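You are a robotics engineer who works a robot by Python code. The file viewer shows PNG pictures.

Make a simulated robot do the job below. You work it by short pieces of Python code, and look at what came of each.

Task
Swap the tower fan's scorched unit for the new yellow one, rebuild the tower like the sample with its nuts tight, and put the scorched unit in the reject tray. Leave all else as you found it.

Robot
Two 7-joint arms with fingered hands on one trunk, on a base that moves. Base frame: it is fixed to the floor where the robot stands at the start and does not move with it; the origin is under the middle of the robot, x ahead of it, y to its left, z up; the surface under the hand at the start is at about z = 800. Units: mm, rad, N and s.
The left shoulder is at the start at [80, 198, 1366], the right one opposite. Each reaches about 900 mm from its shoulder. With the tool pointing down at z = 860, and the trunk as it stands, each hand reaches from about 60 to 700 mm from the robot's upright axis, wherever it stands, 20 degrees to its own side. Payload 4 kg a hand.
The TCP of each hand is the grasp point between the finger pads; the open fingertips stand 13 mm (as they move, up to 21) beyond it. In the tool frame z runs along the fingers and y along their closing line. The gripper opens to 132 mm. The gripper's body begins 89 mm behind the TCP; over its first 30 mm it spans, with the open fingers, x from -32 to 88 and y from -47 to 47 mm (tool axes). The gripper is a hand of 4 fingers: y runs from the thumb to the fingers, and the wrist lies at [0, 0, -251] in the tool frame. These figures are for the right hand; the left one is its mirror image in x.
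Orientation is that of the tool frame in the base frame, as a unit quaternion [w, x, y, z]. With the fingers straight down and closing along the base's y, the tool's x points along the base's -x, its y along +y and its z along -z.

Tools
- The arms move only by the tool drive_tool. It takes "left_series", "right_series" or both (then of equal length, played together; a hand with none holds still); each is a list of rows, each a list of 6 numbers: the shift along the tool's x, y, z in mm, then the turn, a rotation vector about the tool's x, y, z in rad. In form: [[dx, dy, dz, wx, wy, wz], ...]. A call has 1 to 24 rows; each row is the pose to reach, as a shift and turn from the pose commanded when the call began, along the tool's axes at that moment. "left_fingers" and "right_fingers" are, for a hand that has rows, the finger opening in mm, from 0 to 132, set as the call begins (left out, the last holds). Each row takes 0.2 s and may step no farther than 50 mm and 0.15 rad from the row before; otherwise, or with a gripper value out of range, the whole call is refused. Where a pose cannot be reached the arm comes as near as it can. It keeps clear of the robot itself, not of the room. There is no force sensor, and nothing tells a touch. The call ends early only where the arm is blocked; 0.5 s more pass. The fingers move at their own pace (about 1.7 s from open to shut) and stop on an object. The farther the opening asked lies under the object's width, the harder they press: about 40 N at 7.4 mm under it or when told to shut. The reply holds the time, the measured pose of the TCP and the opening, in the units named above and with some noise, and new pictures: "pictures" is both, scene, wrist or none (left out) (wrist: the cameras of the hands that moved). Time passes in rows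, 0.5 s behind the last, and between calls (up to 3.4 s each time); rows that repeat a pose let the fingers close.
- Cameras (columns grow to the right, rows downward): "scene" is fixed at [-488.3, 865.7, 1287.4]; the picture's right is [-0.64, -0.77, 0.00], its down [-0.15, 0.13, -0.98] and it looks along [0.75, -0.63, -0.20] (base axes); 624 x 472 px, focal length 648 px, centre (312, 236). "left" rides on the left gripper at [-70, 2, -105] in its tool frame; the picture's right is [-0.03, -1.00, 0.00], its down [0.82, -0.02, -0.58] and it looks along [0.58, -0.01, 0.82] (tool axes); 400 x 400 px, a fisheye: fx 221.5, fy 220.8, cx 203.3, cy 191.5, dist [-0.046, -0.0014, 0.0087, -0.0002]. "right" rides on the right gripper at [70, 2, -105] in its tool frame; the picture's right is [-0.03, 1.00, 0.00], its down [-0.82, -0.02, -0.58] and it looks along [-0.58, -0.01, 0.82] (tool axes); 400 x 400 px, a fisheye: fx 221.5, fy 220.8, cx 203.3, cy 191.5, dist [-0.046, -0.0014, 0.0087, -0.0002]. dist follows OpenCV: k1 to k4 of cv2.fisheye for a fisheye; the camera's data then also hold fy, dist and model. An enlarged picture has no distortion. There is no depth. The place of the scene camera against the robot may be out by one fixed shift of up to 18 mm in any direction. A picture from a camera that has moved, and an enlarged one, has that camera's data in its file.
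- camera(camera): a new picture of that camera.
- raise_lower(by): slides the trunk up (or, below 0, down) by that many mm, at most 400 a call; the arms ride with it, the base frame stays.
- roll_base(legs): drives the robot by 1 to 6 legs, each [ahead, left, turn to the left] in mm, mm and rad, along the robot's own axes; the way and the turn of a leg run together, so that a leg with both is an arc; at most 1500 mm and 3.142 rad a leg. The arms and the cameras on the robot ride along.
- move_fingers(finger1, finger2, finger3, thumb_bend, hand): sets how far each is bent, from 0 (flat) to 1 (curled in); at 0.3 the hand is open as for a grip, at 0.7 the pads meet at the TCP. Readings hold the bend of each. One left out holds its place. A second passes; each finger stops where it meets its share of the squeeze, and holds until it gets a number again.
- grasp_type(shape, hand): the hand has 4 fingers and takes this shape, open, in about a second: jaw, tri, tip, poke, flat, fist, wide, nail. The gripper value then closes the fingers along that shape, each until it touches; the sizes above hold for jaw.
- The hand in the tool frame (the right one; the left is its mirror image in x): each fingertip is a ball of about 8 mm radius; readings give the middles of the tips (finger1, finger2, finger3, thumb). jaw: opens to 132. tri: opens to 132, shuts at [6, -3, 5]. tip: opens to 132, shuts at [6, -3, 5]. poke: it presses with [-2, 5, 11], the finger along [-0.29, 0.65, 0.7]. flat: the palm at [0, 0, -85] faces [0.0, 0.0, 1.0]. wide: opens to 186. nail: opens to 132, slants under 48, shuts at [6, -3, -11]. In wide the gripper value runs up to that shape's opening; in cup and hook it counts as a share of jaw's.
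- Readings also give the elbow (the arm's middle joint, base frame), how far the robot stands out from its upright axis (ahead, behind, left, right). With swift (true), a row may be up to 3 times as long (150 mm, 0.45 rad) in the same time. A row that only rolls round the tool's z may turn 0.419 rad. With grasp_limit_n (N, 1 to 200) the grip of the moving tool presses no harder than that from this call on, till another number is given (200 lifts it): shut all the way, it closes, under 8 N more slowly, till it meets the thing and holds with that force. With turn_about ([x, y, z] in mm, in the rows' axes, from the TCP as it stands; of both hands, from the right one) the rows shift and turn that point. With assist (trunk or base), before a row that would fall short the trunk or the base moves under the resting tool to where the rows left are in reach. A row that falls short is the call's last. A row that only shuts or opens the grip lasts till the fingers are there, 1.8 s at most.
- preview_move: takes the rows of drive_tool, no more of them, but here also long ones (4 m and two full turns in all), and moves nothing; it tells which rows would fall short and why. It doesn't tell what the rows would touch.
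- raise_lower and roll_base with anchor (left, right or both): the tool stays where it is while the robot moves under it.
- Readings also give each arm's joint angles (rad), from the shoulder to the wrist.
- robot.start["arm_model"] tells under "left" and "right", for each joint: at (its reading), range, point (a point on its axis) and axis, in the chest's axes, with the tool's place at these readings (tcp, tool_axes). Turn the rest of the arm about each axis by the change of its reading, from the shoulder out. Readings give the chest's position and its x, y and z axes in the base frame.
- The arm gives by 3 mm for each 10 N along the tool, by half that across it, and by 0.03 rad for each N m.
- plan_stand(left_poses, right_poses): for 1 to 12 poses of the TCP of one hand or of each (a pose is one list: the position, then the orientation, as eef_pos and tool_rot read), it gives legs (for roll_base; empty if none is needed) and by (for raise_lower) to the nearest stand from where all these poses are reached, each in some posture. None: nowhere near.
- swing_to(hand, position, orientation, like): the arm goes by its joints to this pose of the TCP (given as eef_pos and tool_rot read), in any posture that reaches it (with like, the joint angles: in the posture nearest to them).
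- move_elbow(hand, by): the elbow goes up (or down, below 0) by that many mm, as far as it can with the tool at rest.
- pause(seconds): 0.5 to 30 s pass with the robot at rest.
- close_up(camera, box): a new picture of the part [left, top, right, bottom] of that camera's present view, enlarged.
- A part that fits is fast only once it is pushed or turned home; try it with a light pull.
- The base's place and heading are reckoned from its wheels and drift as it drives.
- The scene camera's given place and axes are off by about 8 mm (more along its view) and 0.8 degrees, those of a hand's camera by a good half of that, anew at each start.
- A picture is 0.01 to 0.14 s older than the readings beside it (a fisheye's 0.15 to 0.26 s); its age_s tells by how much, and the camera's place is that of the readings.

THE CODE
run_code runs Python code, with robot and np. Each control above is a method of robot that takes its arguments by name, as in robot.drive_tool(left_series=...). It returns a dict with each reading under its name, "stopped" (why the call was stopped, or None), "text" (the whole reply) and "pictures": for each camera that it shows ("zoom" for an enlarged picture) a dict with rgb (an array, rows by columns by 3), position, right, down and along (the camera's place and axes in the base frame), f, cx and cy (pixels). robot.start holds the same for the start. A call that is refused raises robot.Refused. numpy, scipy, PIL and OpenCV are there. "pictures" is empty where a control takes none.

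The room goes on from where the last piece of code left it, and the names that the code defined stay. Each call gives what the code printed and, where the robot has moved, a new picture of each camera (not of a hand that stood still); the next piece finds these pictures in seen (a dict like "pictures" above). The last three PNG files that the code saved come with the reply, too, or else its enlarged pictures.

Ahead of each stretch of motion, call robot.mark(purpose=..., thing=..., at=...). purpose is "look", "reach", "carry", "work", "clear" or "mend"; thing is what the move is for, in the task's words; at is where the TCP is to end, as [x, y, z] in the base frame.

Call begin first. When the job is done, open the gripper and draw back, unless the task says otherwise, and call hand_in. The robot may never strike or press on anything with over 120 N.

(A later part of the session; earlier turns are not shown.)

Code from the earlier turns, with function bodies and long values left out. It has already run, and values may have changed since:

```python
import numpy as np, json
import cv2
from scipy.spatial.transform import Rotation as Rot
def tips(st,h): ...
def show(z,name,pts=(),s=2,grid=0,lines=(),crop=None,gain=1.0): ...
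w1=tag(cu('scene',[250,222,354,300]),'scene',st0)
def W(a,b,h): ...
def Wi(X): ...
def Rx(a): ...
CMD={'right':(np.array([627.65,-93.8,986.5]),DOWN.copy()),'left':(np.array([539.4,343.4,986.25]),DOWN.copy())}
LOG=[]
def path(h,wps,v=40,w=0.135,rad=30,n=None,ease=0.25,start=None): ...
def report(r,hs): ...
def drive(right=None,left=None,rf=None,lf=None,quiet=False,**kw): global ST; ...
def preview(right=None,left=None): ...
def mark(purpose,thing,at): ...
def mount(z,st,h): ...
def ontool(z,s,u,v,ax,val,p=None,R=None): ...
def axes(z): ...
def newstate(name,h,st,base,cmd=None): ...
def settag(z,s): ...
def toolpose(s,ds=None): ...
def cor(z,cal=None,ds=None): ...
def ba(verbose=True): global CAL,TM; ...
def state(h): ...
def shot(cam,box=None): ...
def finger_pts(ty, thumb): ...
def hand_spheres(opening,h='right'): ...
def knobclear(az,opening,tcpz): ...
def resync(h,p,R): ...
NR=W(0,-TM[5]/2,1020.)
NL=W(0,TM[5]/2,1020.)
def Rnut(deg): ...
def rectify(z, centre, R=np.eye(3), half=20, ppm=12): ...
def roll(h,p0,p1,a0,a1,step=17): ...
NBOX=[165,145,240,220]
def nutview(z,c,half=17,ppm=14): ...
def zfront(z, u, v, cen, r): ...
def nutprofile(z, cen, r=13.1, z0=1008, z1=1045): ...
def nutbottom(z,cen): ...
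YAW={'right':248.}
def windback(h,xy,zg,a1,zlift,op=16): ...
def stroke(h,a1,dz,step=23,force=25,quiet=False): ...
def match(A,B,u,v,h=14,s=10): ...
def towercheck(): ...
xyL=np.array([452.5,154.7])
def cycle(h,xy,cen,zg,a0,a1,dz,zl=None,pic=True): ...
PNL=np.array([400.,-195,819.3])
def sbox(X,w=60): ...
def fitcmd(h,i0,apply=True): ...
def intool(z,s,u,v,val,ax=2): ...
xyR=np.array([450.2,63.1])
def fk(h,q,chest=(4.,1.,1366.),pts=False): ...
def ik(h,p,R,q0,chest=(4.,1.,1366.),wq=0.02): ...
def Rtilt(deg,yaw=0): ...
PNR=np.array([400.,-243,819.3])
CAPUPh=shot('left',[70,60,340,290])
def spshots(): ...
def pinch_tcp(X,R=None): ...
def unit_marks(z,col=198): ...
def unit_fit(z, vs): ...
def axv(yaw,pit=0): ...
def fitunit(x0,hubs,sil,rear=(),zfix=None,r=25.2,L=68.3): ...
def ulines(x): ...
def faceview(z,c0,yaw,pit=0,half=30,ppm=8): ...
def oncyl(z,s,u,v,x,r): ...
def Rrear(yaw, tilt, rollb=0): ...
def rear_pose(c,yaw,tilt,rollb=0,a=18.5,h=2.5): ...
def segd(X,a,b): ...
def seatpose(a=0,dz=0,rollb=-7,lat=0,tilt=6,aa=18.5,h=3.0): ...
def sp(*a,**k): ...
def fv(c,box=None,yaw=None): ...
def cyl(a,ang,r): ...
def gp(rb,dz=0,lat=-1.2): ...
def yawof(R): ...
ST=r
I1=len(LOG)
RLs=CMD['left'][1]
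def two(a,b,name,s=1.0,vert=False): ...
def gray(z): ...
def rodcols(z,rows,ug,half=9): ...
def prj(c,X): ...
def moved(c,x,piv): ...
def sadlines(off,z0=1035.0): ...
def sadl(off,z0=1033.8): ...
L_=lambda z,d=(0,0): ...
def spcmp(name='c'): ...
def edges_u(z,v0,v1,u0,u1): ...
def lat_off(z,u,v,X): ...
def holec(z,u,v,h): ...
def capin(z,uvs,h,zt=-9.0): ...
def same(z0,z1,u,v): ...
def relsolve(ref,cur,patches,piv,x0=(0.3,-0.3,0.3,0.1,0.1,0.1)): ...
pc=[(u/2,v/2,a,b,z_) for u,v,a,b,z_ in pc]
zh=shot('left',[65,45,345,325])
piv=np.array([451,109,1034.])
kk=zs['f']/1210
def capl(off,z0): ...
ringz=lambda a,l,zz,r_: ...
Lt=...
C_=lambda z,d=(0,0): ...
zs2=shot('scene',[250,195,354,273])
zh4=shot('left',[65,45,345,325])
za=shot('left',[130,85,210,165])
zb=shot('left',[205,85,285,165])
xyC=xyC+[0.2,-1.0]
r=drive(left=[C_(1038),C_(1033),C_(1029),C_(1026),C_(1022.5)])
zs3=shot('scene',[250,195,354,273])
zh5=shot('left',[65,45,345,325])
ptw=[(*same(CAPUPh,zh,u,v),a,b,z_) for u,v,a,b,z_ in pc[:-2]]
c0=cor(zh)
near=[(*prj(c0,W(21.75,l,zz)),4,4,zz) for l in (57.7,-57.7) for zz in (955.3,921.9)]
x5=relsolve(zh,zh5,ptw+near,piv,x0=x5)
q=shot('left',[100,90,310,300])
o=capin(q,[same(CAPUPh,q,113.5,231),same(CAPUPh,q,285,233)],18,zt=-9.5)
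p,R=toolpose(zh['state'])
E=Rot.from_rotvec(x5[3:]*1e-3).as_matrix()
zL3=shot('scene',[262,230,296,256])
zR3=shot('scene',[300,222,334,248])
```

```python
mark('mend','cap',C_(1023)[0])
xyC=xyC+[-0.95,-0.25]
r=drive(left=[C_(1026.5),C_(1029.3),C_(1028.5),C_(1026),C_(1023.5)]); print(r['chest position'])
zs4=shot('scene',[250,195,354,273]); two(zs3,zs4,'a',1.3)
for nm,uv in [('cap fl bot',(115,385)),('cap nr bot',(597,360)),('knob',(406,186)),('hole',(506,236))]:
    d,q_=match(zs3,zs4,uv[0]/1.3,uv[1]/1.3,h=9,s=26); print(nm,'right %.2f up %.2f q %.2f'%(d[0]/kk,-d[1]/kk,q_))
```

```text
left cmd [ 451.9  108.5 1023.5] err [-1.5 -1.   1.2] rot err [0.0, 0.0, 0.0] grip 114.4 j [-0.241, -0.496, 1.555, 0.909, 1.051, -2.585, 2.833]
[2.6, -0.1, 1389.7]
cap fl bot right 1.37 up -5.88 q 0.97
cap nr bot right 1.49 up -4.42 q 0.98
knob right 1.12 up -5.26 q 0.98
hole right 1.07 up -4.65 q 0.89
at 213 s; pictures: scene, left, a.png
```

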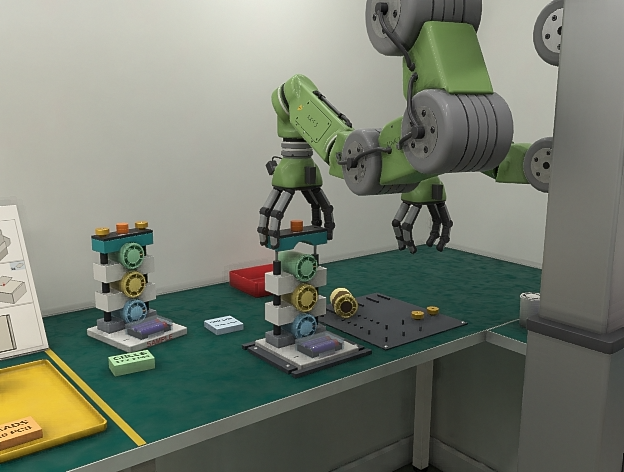

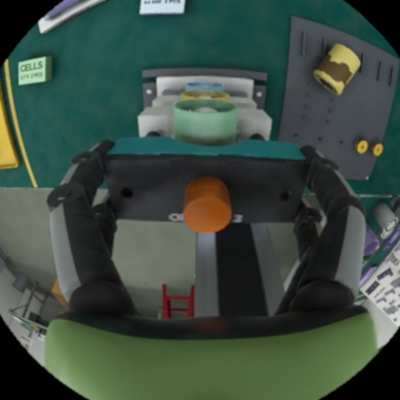

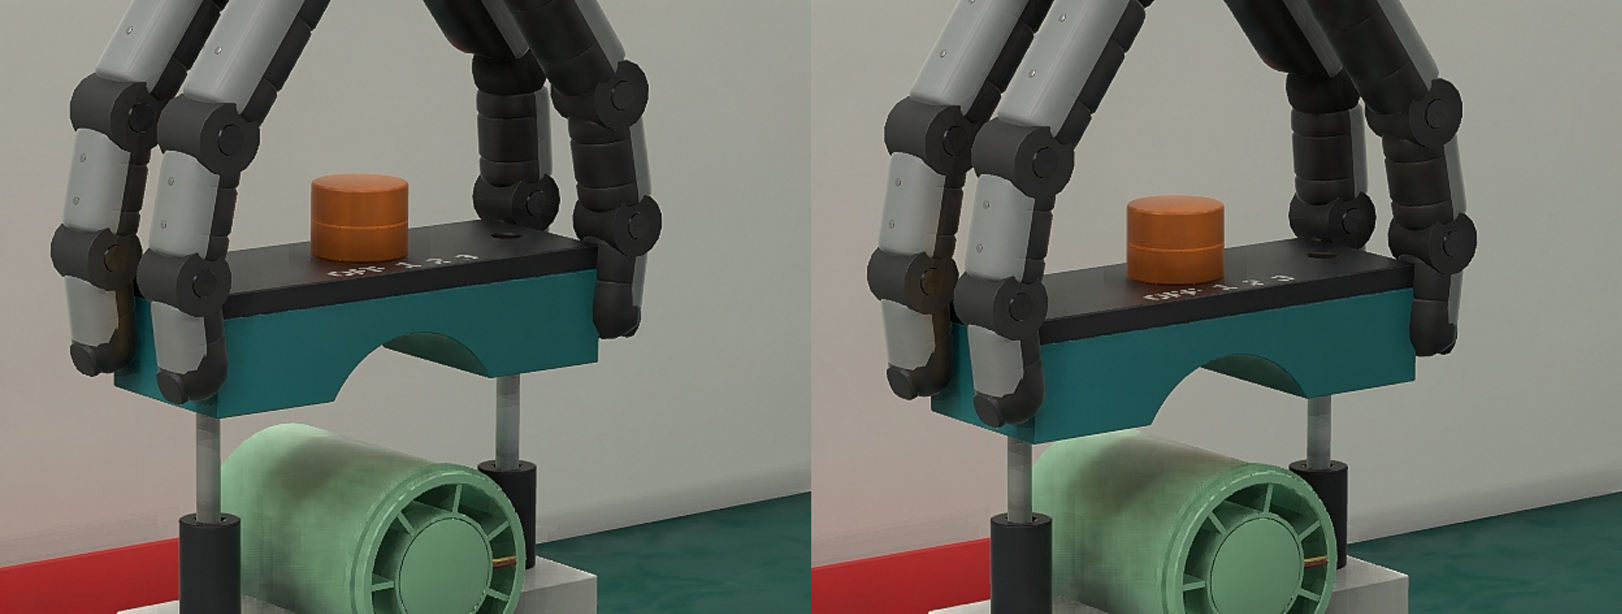

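```python
mark('carry','cap',C_(999)[0])
xyC=xyC+[0.35,0.4]
r=drive(left=[C_(z) for z in (1020,1015,1009,1004,1001,999.2)]); print(r['chest position'])
A,B,C=towercheck(); two(w1,A,'a',1.3)
```

```text
left cmd [452.25 108.9  999.2 ] err [-2.65 -0.6   1.2 ] rot err [0.002, -0.0, -0.002] grip 114.4 j [-0.237, -0.483, 1.468, 0.948, 0.991, -2.51, 2.768]
[2.3, -0.3, 1389.6]
cap nl top  right  2.86 up  1.86  q 0.49
cap nl bot  right  0.38 up  1.53  q 0.90
cap nr      right  0.68 up  1.55  q 0.99
rod R tip   right -0.95 up  0.37  q 0.26
green       right  0.19 up  0.64  q 0.90
upper nl    right  0.17 up  0.65  q 0.92
upper nr    right  0.21 up  0.65  q 0.96
mid unit    right  0.91 up  0.00  q 0.87
lower nl    right  0.04 up  0.44  q 0.90
blue        right -0.28 up  0.29  q 0.95
grey nl     right -0.34 up  0.36  q 0.92
base fl     right  0.44 up  0.42  q 0.98
base nl     right  0.10 up  0.36  q 0.99
base nr     right  0.29 up  0.15  q 0.95
jig         right -0.05 up  0.02  q 0.98
at 214 s; pictures: scene, left, a.png
```

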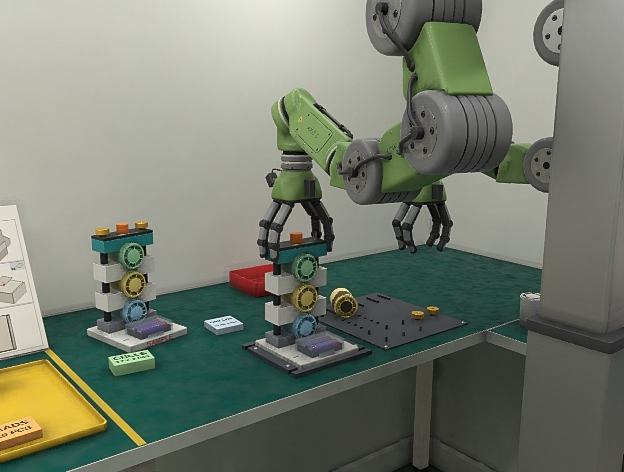

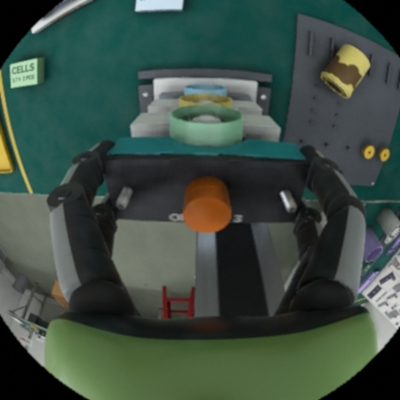

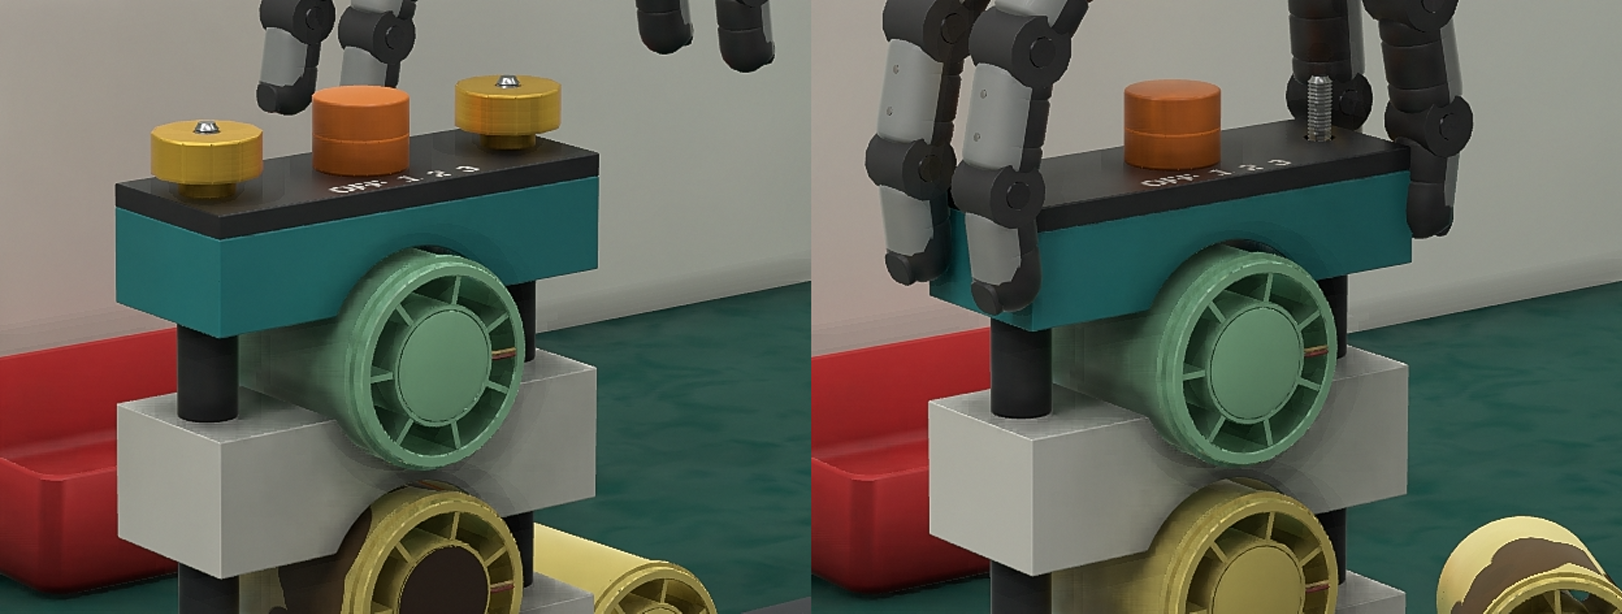

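```python
r=drive(left=[C_(998.5,(0.3,0.3))],quiet=True)
mark('clear','cap',CMD['left'][0])
r=drive(left=[CMD['left']]*2,lf=132); print(r['left_fingertips'])
A,B,C=towercheck()
LREST=np.array([530,343,990.])
pl=[(np.array(p,float),RLs) for p in [(452.5,109.3,1008),(452.5,109.5,1030),(454,114,1049),(460,140,1056),(468,180,1057),(478,222,1054),(492,262,1042),(508,298,1022),(521,326,1003),(528,339,993),LREST]]
NUT1=np.array([400.2,-192.5,838.])
pr=path('right',[((400.2,-192.5,900),Rnut(170)),(NUT1,Rnut(170))],v=25,n=10)
preview(left=pl,right=pr+[pr[-1]]*(len(pl)-len(pr)))
```

```text
left cmd [452.55 109.2  998.5 ] err [-0.65 -1.8   2.8 ] rot err [0.002, -0.0, -0.002] grip 131.7 j [-0.239, -0.48, 1.466, 0.948, 0.988, -2.506, 2.768]
[[-18.8, 74.6, 5.8], [17.9, 73.8, 5.3], [18.1, -74.0, 5.2], [-18.5, -75.1, 5.1]]
cap nl top  right  1.13 up  1.35  q 0.41
cap nl bot  right  0.34 up  1.50  q 0.96
cap nr      right  0.88 up  1.32  q 0.99
rod R tip   right  0.20 up  0.29  q 0.17
green       right  0.19 up  0.63  q 0.91
upper nl    right  0.21 up  0.67  q 0.92
upper nr    right  0.22 up  0.65  q 0.96
mid unit    right  0.91 up -0.01  q 0.87
lower nl    right  0.03 up  0.43  q 0.90
blue        right -0.28 up  0.30  q 0.95
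grey nl     right -0.35 up  0.35  q 0.91
base fl     right  0.45 up  0.42  q 0.98
base nl     right  0.11 up  0.35  q 0.99
base nr     right  0.29 up  0.14  q 0.95
jig         right -0.04 up  0.01  q 0.98
every row is in reach
left fingertips at the last pose, as now bent (base frame): [[549.0, 415.0, 987.0], [513.0, 416.0, 987.0], [509.0, 269.0, 987.0], [545.0, 266.0, 987.0]]
right fingertips at the last pose, as now bent (base frame): [[410.0, -232.0, 836.0], [375.0, -223.0, 833.0], [389.0, -154.0, 837.0], [425.0, -160.0, 836.0]]
at 216 s; pictures: scene, left, 518_zoom.png, 519_zoom.png, 520_zoom.png
```

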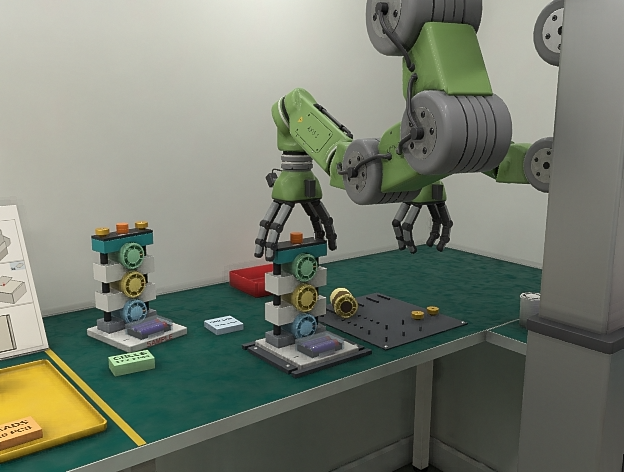

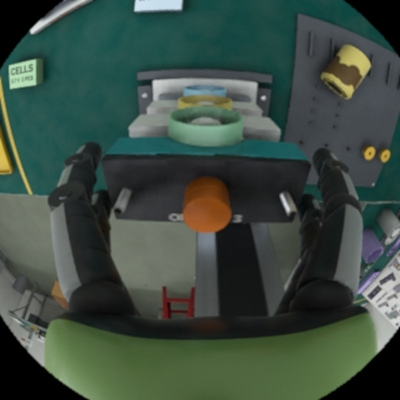

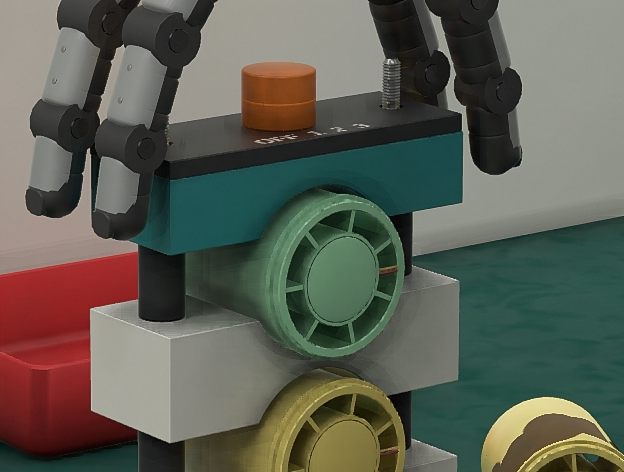

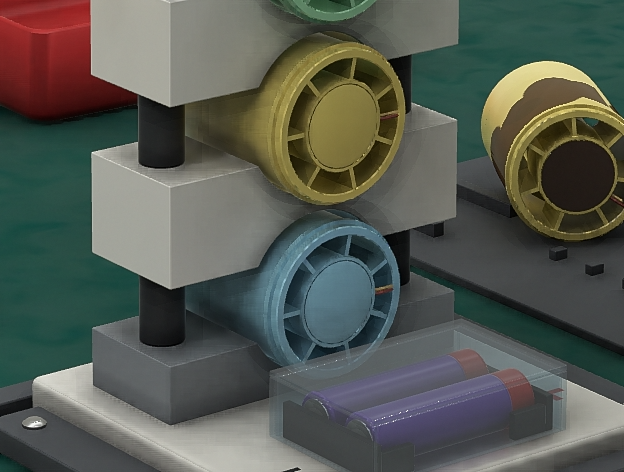

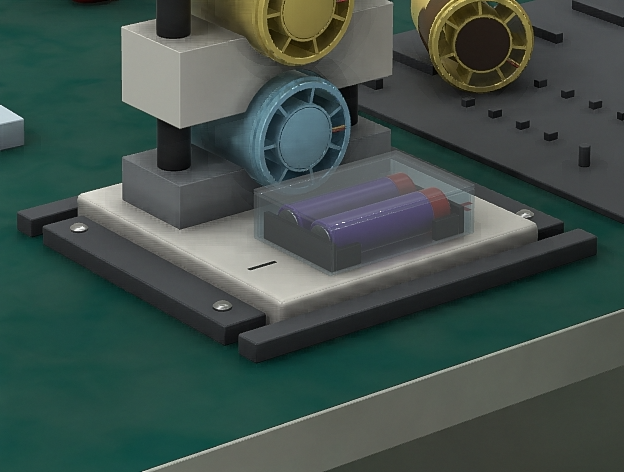

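```python
mark('reach','left nut',(400.2,-192.5,819.3))
r=drive(left=pl,right=pr,rf=17); print(r['chest position'],r['right_shape'],r['right_fingertips'])
zr=shot('right',[150,110,260,220]); p,R=toolpose(zr['state'])
show(cor(zr),'a',s=2,lines=[[np.array([399.5+13.3*np.cos(t),-193+13.3*np.sin(t),818.3]) for t in np.linspace(0,6.3,40)]])
print(xyL,xyR,NL,NR,YAW,NBOX,PNL,PNR)
```

```text
right cmd [ 400.2 -192.5  838. ] err [-1.8 -0.1  4.3] rot err [0.002, -0.0, 0.0] grip 16.6 j [-0.012, -0.625, 1.094, 1.147, 2.499, 1.969, -2.0]
left cmd [530. 343. 990.] err [-2.4 -1.9  2.9] rot err [0.0, 0.0, -0.002] grip 131.8 j [0.311, -0.014, 1.185, 0.709, 0.909, -2.4, 2.14]
[1.9, -0.4, 1386.5] tri [[18.0, 16.9, 5.4], [-17.0, 15.7, 5.4], [-18.5, -16.1, 4.5], [19.1, -17.0, 5.5]]
[452.5 154.7] [450.2  63.1] [ 452.72  155.35 1020.  ] [ 449.88   63.19 1020.  ] {'right': 240} [165, 145, 240, 220] [ 400.  -195.   819.3] [ 400.  -243.   819.3]
at 219 s; pictures: scene, right, left, a.png
```

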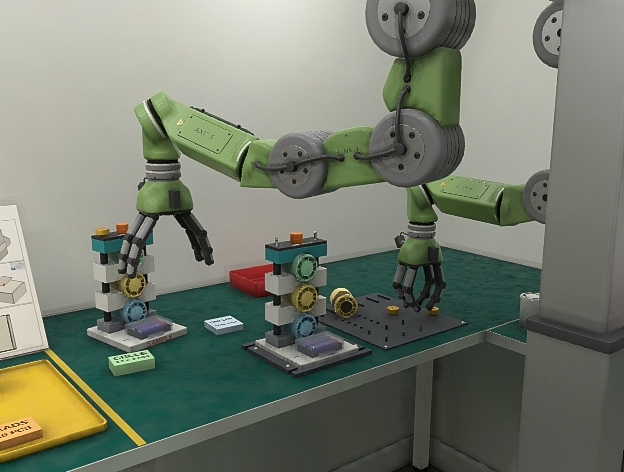

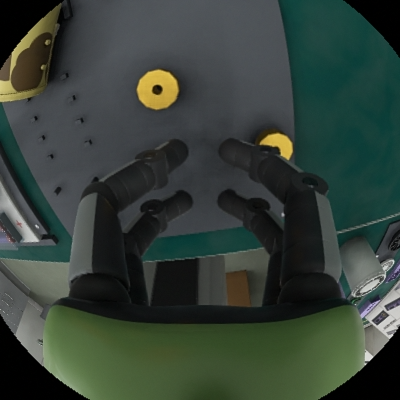

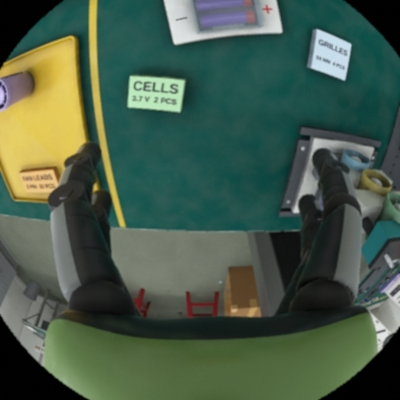

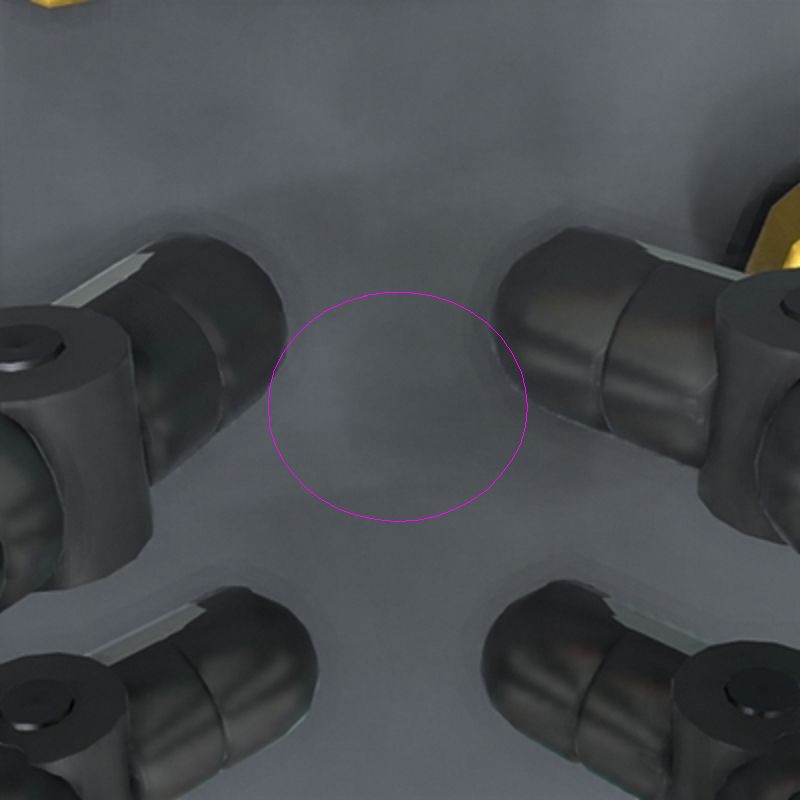

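```python
print(np.round([p for p,_ in pr],1)); print(ST['text'])
za=shot('scene',[370,270,470,345]); show(za,'a',s=1.8,gain=1.3)
zr=shot('right'); show(zr,'b',s=2)
zn=shot('right',[120,55,195,130]); show(zn,'c',s=2)
```

```text
[[ 399.8 -194.1  963.9]
 [ 399.9 -193.8  952.2]
 [ 400.  -193.4  936.6]
 [ 400.1 -193.   920.5]
 [ 400.1 -192.7  904.4]
 [ 400.2 -192.6  888.2]
 [ 400.2 -192.5  872.1]
 [ 400.2 -192.5  856.6]
 [ 400.2 -192.5  845. ]
 [ 400.2 -192.5  838. ]]
clock: 219.4
left_eef_pos: [527.6, 341.1, 992.9]
left_tool_rot: [0.0, 0.016, 1.0, 0.0]
left_grip_width: 131.8
left_shape: jaw
left_bend: [0.3, 0.3, 0.3, 0.3]
left_fingertips: [[-18.8, 74.6, 5.8], [17.9, 73.8, 5.3], [18.1, -74.0, 5.2], [-17.9, -74.6, 4.7]]
left_joint angles: [0.311, -0.014, 1.185, 0.709, 0.909, -2.4, 2.14]
left_elbow: [236.1, 247.5, 1187.6]
right_eef_pos: [398.4, -192.6, 842.3]
right_tool_rot: [-0.001, 0.995, -0.102, 0.0]
right_grip_width: 16.6
right_shape: tri
right_bend: [0.65, 0.65, 0.65, 0.65]
right_fingertips: [[18.0, 16.9, 5.4], [-17.0, 15.7, 5.4], [-18.5, -16.1, 4.5], [19.1, -17.0, 5.5]]
right_joint angles: [-0.012, -0.625, 1.094, 1.147, 2.499, 1.969, -2.0]
right_elbow: [89.6, -195.5, 1116.5]
left joints allow a turn about the tool's z of: [5.411, -1.047]
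right joints allow a turn about the tool's z of: [5.061, -1.047]
trunk travel left (down, up): [-799.0, 41.0]
robot x, y, heading: [0.1, 0.9, -0.0]
stands out: [623.0, 275.0, 425.0, 275.0]
chest position: [1.9, -0.4, 1386.5]
chest axes: [[1.0, 0.0, -0.0018], [0.0, 1.0, -0.0004], [0.0018, 0.0004, 1.0]]
at 219 s; pictures: a.png, b.png, c.png
```

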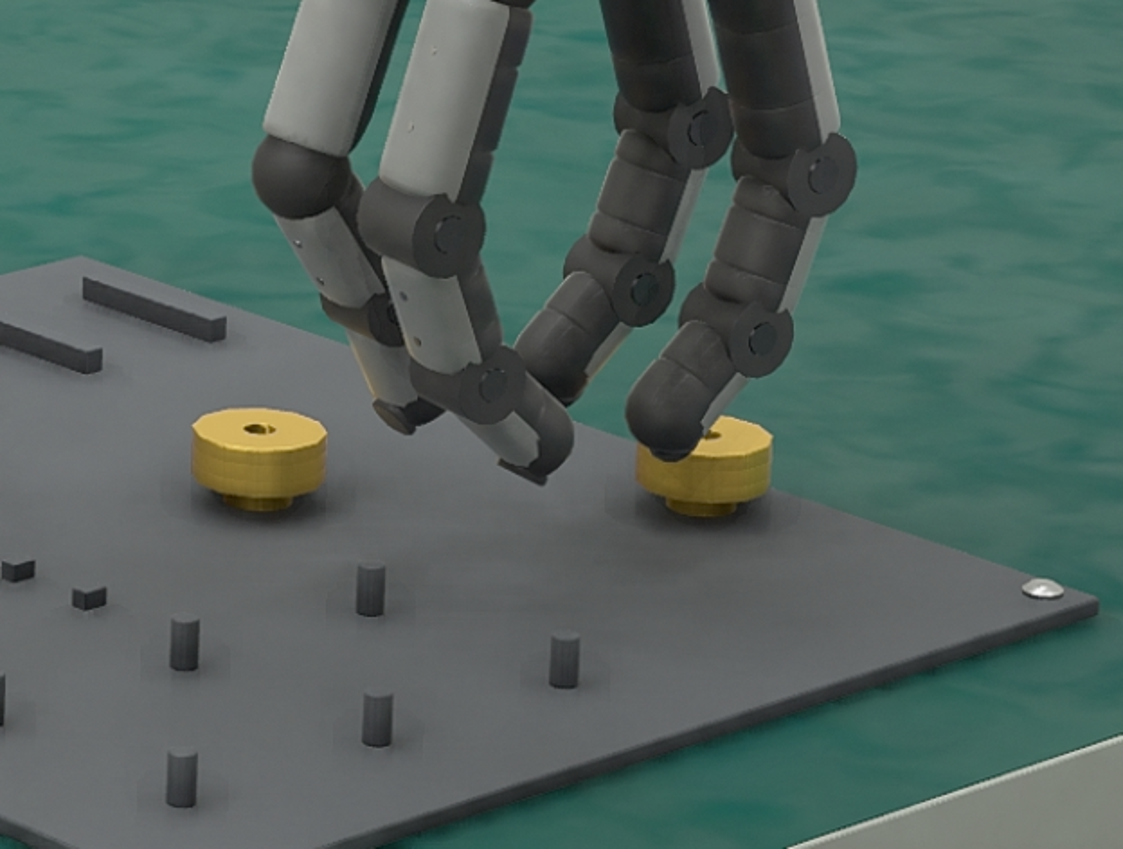

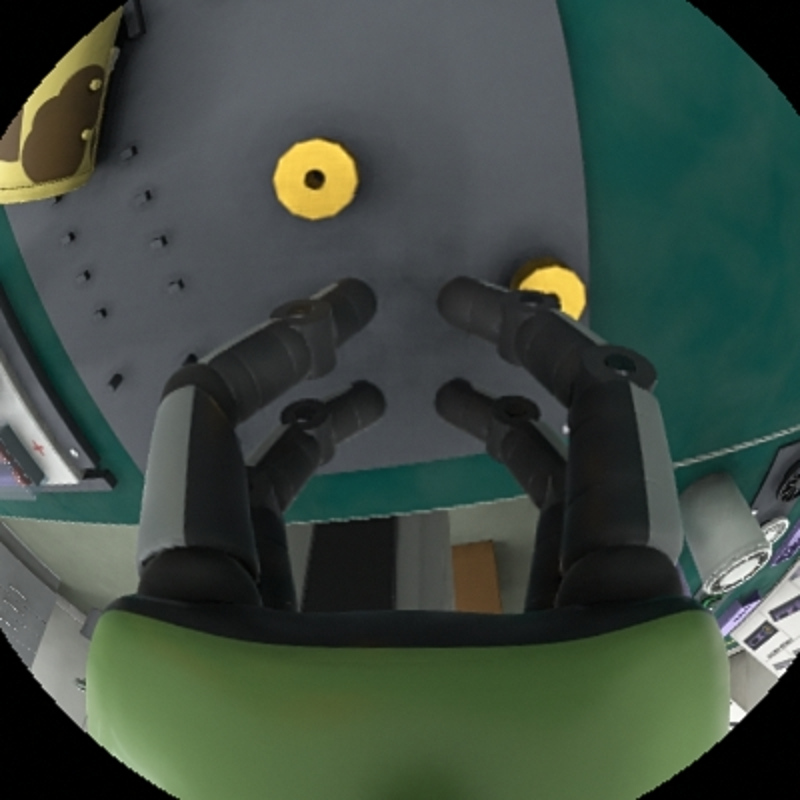

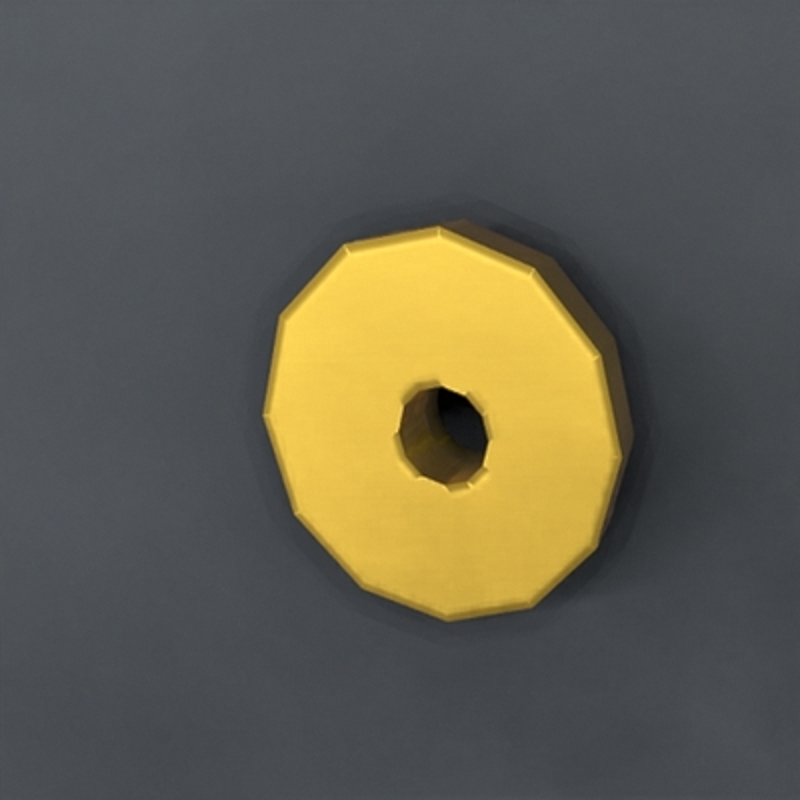

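```python
def yellowc(z,thr=None):
    a=z['rgb'].astype(float); m=((a[...,0]>170)&(a[...,1]>130)&(a[...,2]<130)).astype(np.uint8)
    n,lab,st,ce=cv2.connectedComponentsWithStats(m); i=1+np.argmax(st[1:,4]); cnt=max(cv2.findContours((lab==i).astype(np.uint8),cv2.RETR_EXTERNAL,cv2.CHAIN_APPROX_NONE)[0],key=len)[:,0]+0.5
    return cnt
def fitc(P2):
    A_=np.c_[2*P2,np.ones(len(P2))]; s=np.linalg.lstsq(A_,(P2**2).sum(1),rcond=None)[0]; return s[:2],np.sqrt(s[2]+s[0]**2+s[1]**2)
cnt=yellowc(zn)
def backz(z,uv,zz):
    c=cor(z); d=c['along'][None]+((uv[:,0]-c['cx'])/c['f'])[:,None]*c['right']+((uv[:,1]-c['cy'])/c['f'])[:,None]*c['down']
    return c['position']+((zz-c['position'][2])/d[:,2])[:,None]*d
print(fitc(backz(zn,cnt,818.3)[:,:2]))
print(backz(za,np.array([[259/1.8,429/1.8],[706/1.8,435/1.8]]),818.3))
print(toolpose(zn['state'])[0])
```

```text
(array([ 458.19, -176.8 ]), np.float64(12.771847639581788))
[[ 459.28 -178.02  818.3 ]
 [ 400.03 -245.36  818.3 ]]
[ 399.12 -192.56  840.58]
at 219 s; pictures: none, as the robot has not moved
```

```python
nx=np.array([459.5,-176.5])
mark('reach','left nut',(*nx,817))
ps=[(np.array([408,-190.3,838.5]),Rnut(170)),(np.array([428,-185,839]),Rnut(172)),(np.array([449,-179.4,837.5]),Rnut(174)),(np.array([458.3,-176.8,834]),Rnut(175)),(np.r_[nx,831.5],Rnut(175)),(np.r_[nx,831],Rnut(175))]
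r=drive(right=ps)
zn=shot('right',NBOX); show(zn,'a',s=2)
cnt=yellowc(zn); p,R=toolpose(zn['state'])
zs_=shot('scene',[360,285,430,338]); show(zs_,'b',s=1.5,gain=1.3)
print(p)
```

```text
right cmd [ 459.5 -176.5  831. ] err [-1.2 -0.4  3.8] rot err [-0.0, -0.002, -0.001] grip 16.6 j [-0.052, -0.361, 1.005, 0.948, 2.515, 1.937, -2.03]
[ 458.78 -176.74  833.28]
at 221 s; pictures: scene, right, a.png, b.png
```

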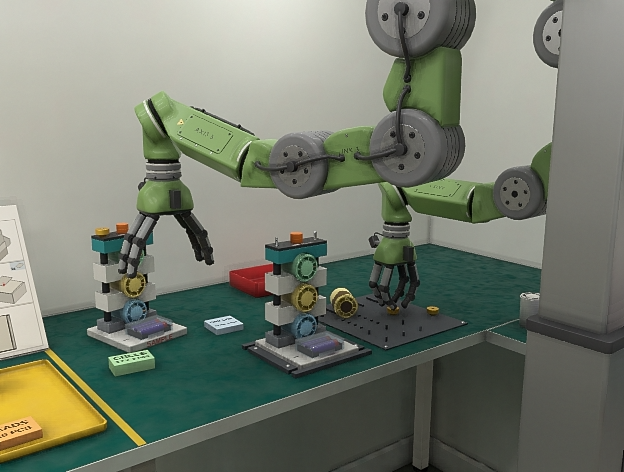

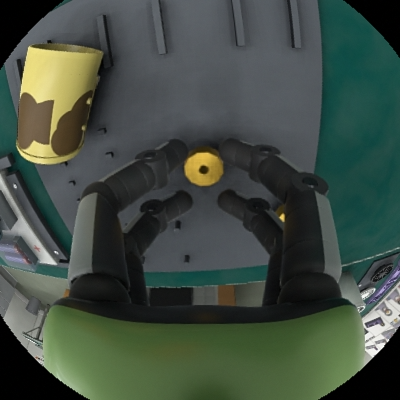

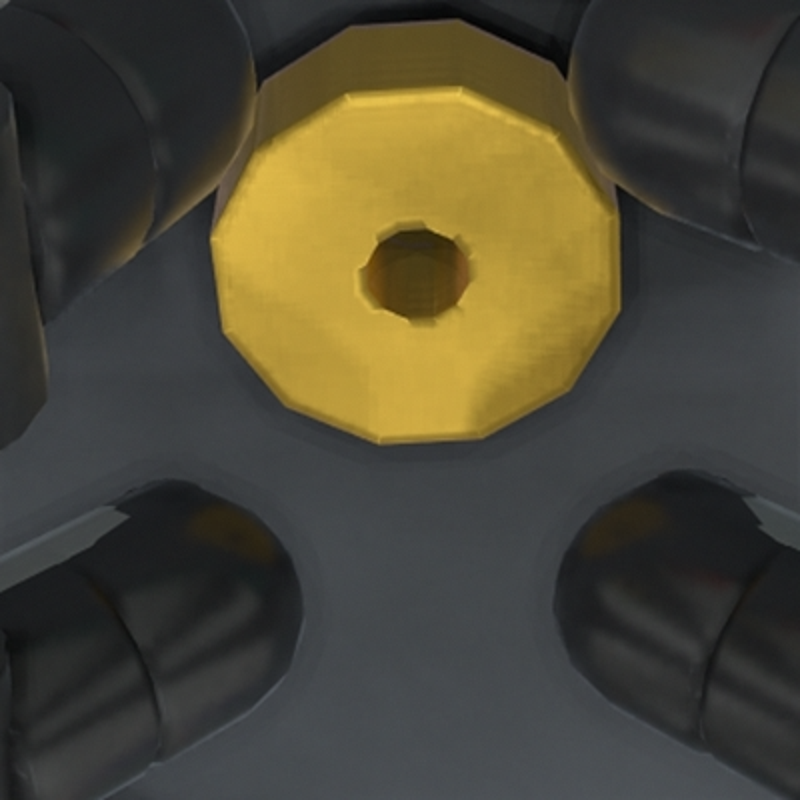

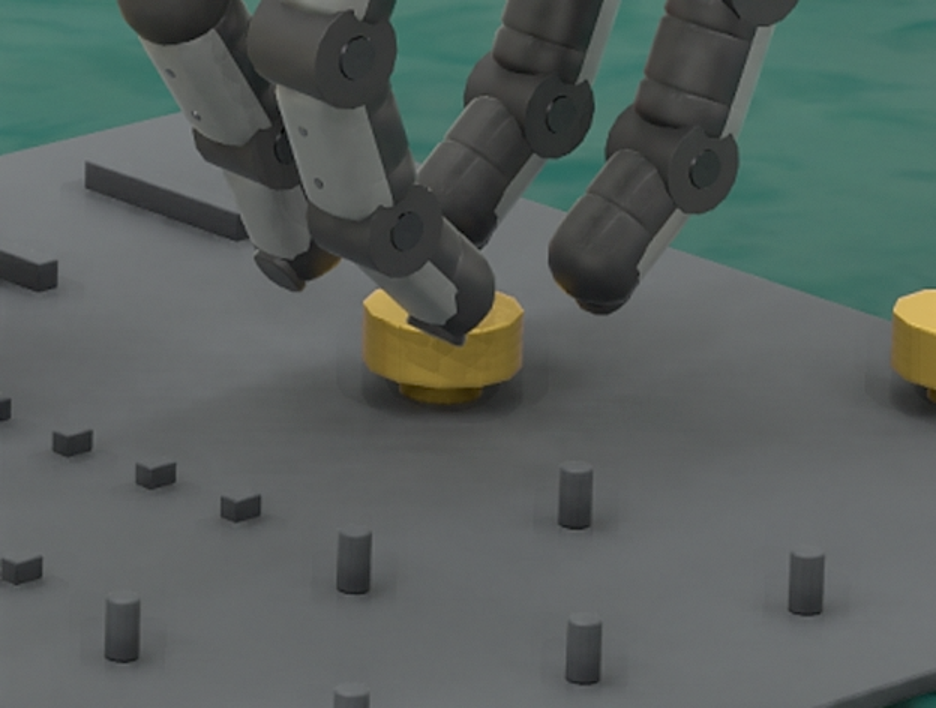

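```python
def nutintool(z,V,s=2,Rn_=13.3):
    f=lambda zt:fitc(np.array([intool(z,s,u,v,zt)[:2] for u,v in V]))
    r0=f(0)[1]; r1=f(20)[1]; zt=20*(Rn_-r0)/(r1-r0); c,rr=f(zt); return np.r_[c,zt]
V=[(348,94),(460,88),(557,133),(615,215),(620,310),(570,390),(482,438),(380,443),(286,405),(222,330),(212,237),(258,150)]
print(nutintool(zn,V), [ (zt,fitc(np.array([intool(zn,2,u,v,zt)[:2] for u,v in V]))) for zt in (14,16,18)])
zq=shot('scene',[380,298,406,318]); c=cor(zq); 
tp=tips(ST,'right')
show(c,'b',s=1.5,gain=1.3,lines=[[np.array([458.3+13.3*np.cos(t),-176.6+13.3*np.sin(t),818.3]) for t in np.linspace(0,6.3,40)]]+[[t_+8*(np.cos(a)*c['right']+np.sin(a)*c['down']) for a in np.linspace(0,6.3,40)] for t_ in tp])
```

```text
[-0.03 -0.17 14.71] [(14, (array([ 0.38, -0.16]), np.float64(13.225580695440005))), (16, (array([-0.78, -0.19]), np.float64(13.434231768616982))), (18, (array([-1.95, -0.22]), np.float64(13.64288284179396)))]
at 221 s; pictures: b.png
```

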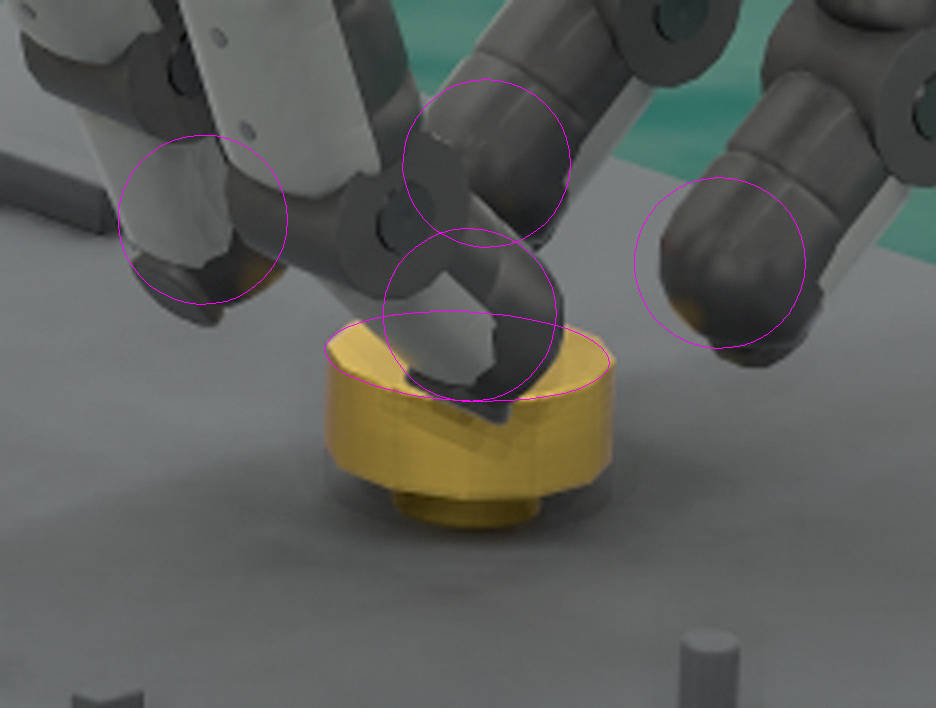

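```python
nx=nx+[-0.3,0.0]
r=drive(right=[(np.r_[nx,z_],Rnut(175)) for z_ in (825,819.5,816.8)],quiet=True)
r=drive(right=[CMD['right']]*2,rf=0,grasp_limit_n=25); print(r['right_fingertips'])
zn=shot('right',NBOX); show(zn,'a',s=2)
zq=shot('scene',[380,298,406,318]); show(zq,'b',s=1.5,gain=1.3)
```

```text
right cmd [ 459.2 -176.5  816.8] err [-1.6 -1.4  4.3] rot err [0.002, -0.0, -0.003] grip 0.1 j [-0.052, -0.34, 0.962, 0.935, 2.539, 1.887, -2.004]
[[18.3, 4.1, 5.1], [-17.8, 3.0, 2.8], [-17.6, -3.4, 2.7], [19.1, -3.4, 4.1]]
at 223 s; pictures: scene, right, a.png, b.png
```

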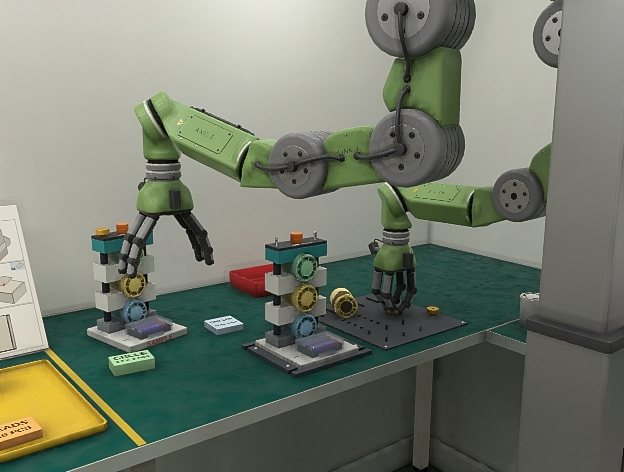

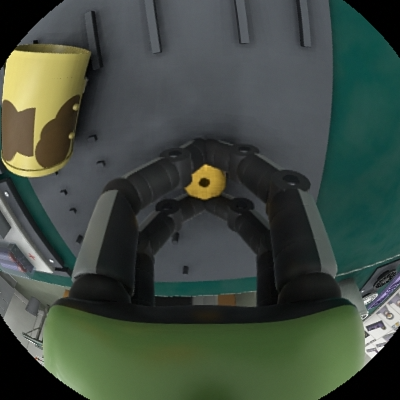

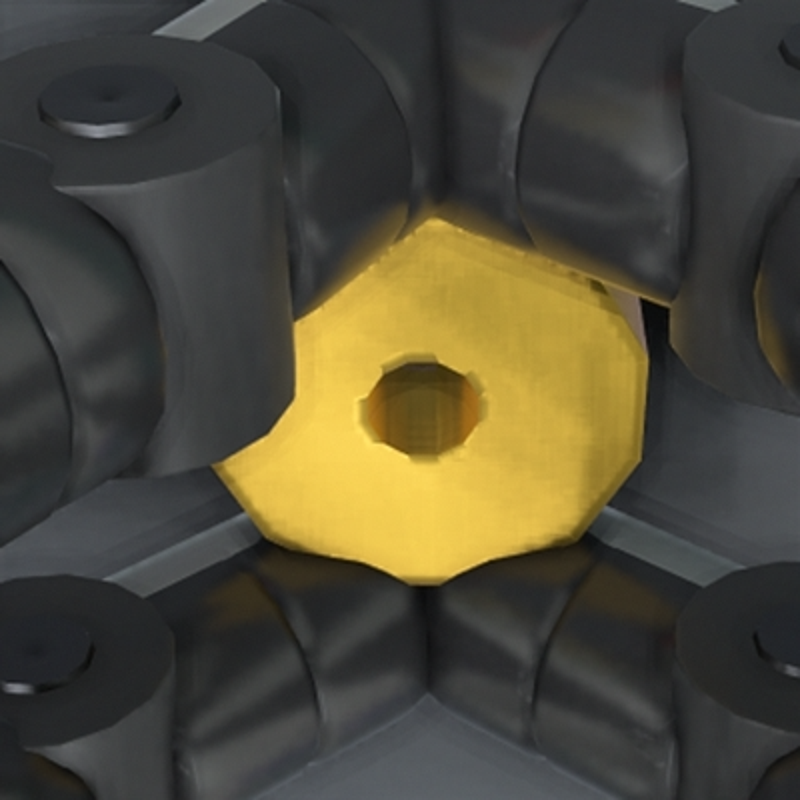

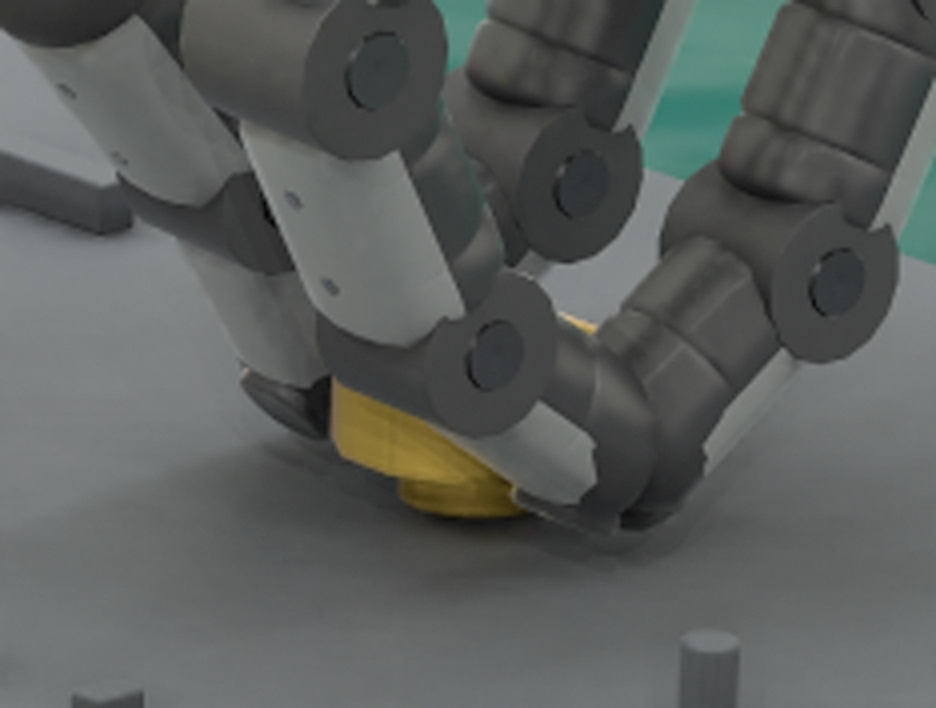

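```python
E_=lambda idx:np.array([np.array(LOG[i][1]['right_eef_pos'])-LOG[i][0]['right'][0] for i in idx])
print('tower',E_(range(1,29)).mean(0),E_(range(1,29)).std(0)); print('mat',E_([15,16,17,30,31,32]).mean(0))
n=len(LOG); print('now',E_(range(n-4,n)).mean(0),'held',E_(range(I1,n-4)).mean(0))
for i in range(1,29): print(i,E_([i])[0],end=' | ')
```

```text
tower [ 0.02 -0.09  0.  ] [0.42 0.9  0.76]
mat [-0.07  0.22 -0.39]
now [-1.6  -0.8   4.15] held [-1.64 -1.74  3.31]
1 [ 0.68 -2.03  1.2 ] | 2 [ 0.04 -0.11  0.3 ] | 3 [-0.17  0.39  0.2 ] | 4 [ 0.03 -0.51 -0.2 ] | 5 [-0.37  0.19  0.1 ] | 6 [0.55 1.64 0.3 ] | 7 [-0.55  0.54 -0.9 ] | 8 [-0.05  0.34  0.6 ] | 9 [ 0.35 -0.86 -0.6 ] | 10 [0.25 0.04 1.  ] | 11 [ 0.55 -0.06 -0.6 ] | 12 [0.25 0.14 0.8 ] | 13 [ 0.65 -0.35 -0.9 ] | 14 [-0.05 -0.34  0.1 ] | 15 [-0.45  0.97 -0.41] | 16 [-0.24  1.25 -1.31] | 17 [-0.35  0.19 -0.51] | 18 [ 0.37  0.18 -1.42] | 19 [ 0.07 -0.46  0.68] | 20 [-0.72 -0.64  0.38] | 21 [-0.22 -1.54 -1.12] | 22 [-0.93  1.26  0.48] | 23 [0.17 0.86 0.38] | 24 [ 0.67 -1.34  1.18] | 25 [ 0.17 -0.04  1.08] | 26 [-0.53 -2.04 -0.92] | 27 [ 0.27 -0.44 -0.22] | 28 [-0.03  0.16  0.38] |
at 223 s; pictures: none, as the robot has not moved
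```

```python
CMD['right']=(CMD['right'][0]+[-1.6,-1.2,3.7],CMD['right'][1]); p0=CMD['right'][0]
ps=[(p0+[0,0,6],Rnut(175))]+path('right',[(p0+[2,2,70],Rnut(179)),((485,-115,1010),Rnut(200)),((492,-30,1058),Rnut(215)),((478,70,1060),Rnut(232)),((*xyL,1056),Rnut(246)),((*xyL,1047.5),Rnut(246))],v=42,w=0.14,rad=[30,50,45,45,14],start=(p0+[0,0,6],Rnut(175)),ease=0.2)
print(len(ps)); print(np.round([np.r_[p,yawof(R)] for p,R in ps])); preview(right=ps)
```

```text
13
[[ 458. -178.  826.  173.]
 [ 458. -177.  848.  175.]
 [ 460. -174.  883.  177.]
 [ 467. -158.  926. -177.]
 [ 476. -136.  968. -169.]
 [ 484. -110. 1005. -162.]
 [ 488.  -73. 1034. -154.]
 [ 490.  -30. 1052. -147.]
 [ 486.   16. 1059. -139.]
 [ 478.   64. 1059. -131.]
 [ 466.  109. 1058. -123.]
 [ 456.  143. 1057. -118.]
 [ 452.  155. 1048. -116.]]
every row is in reach
right fingertips at the last pose, as now bent (base frame): [[464.0, 170.0, 1043.0], [447.0, 138.0, 1045.0], [442.0, 140.0, 1045.0], [458.0, 174.0, 1044.0]]
at 223 s; pictures: scene
```

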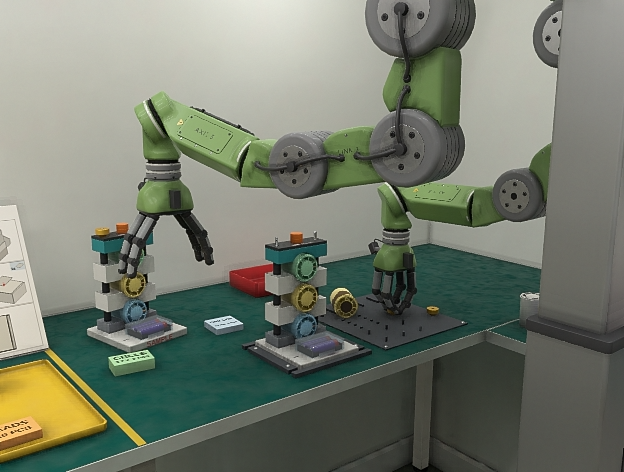

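```python
ps=ps[:-1]+[(np.r_[xyL+[0.6,-2],1053.5],Rnut(245.5)),(np.r_[xyL,1049],Rnut(246)),(np.r_[xyL,1047.5],Rnut(246))]
mark('carry','left nut',(*xyL,1030.3))
r=drive(right=ps); YAW['right']=246; print(r['right_fingertips'],r['chest position'])
zn=shot('right',NBOX); show(zn,'a',s=2,gain=1.2)
BL=sbox(np.array([452.7,155.3,1032]),30); print(BL)
zq=shot('scene',BL); show(zq,'b',s=1.6,gain=1.3)
zl=shot('left'); show(zl,'c',s=2)
```

```text
right cmd [ 452.5  154.7 1047.5] err [-0.5  2.4 -0.2] rot err [0.002, 0.001, -0.0] grip 0.1 j [-0.761, 0.215, 1.281, 0.347, 2.281, 2.33, -2.793]
[[18.3, 4.1, 5.1], [-17.5, 3.5, 3.5], [-17.9, -2.0, 2.4], [19.6, -1.4, 4.0]] [3.3, 2.9, 1394.9]
[261, 223, 291, 246]
at 227 s; pictures: scene, right, a.png, b.png, c.png
```

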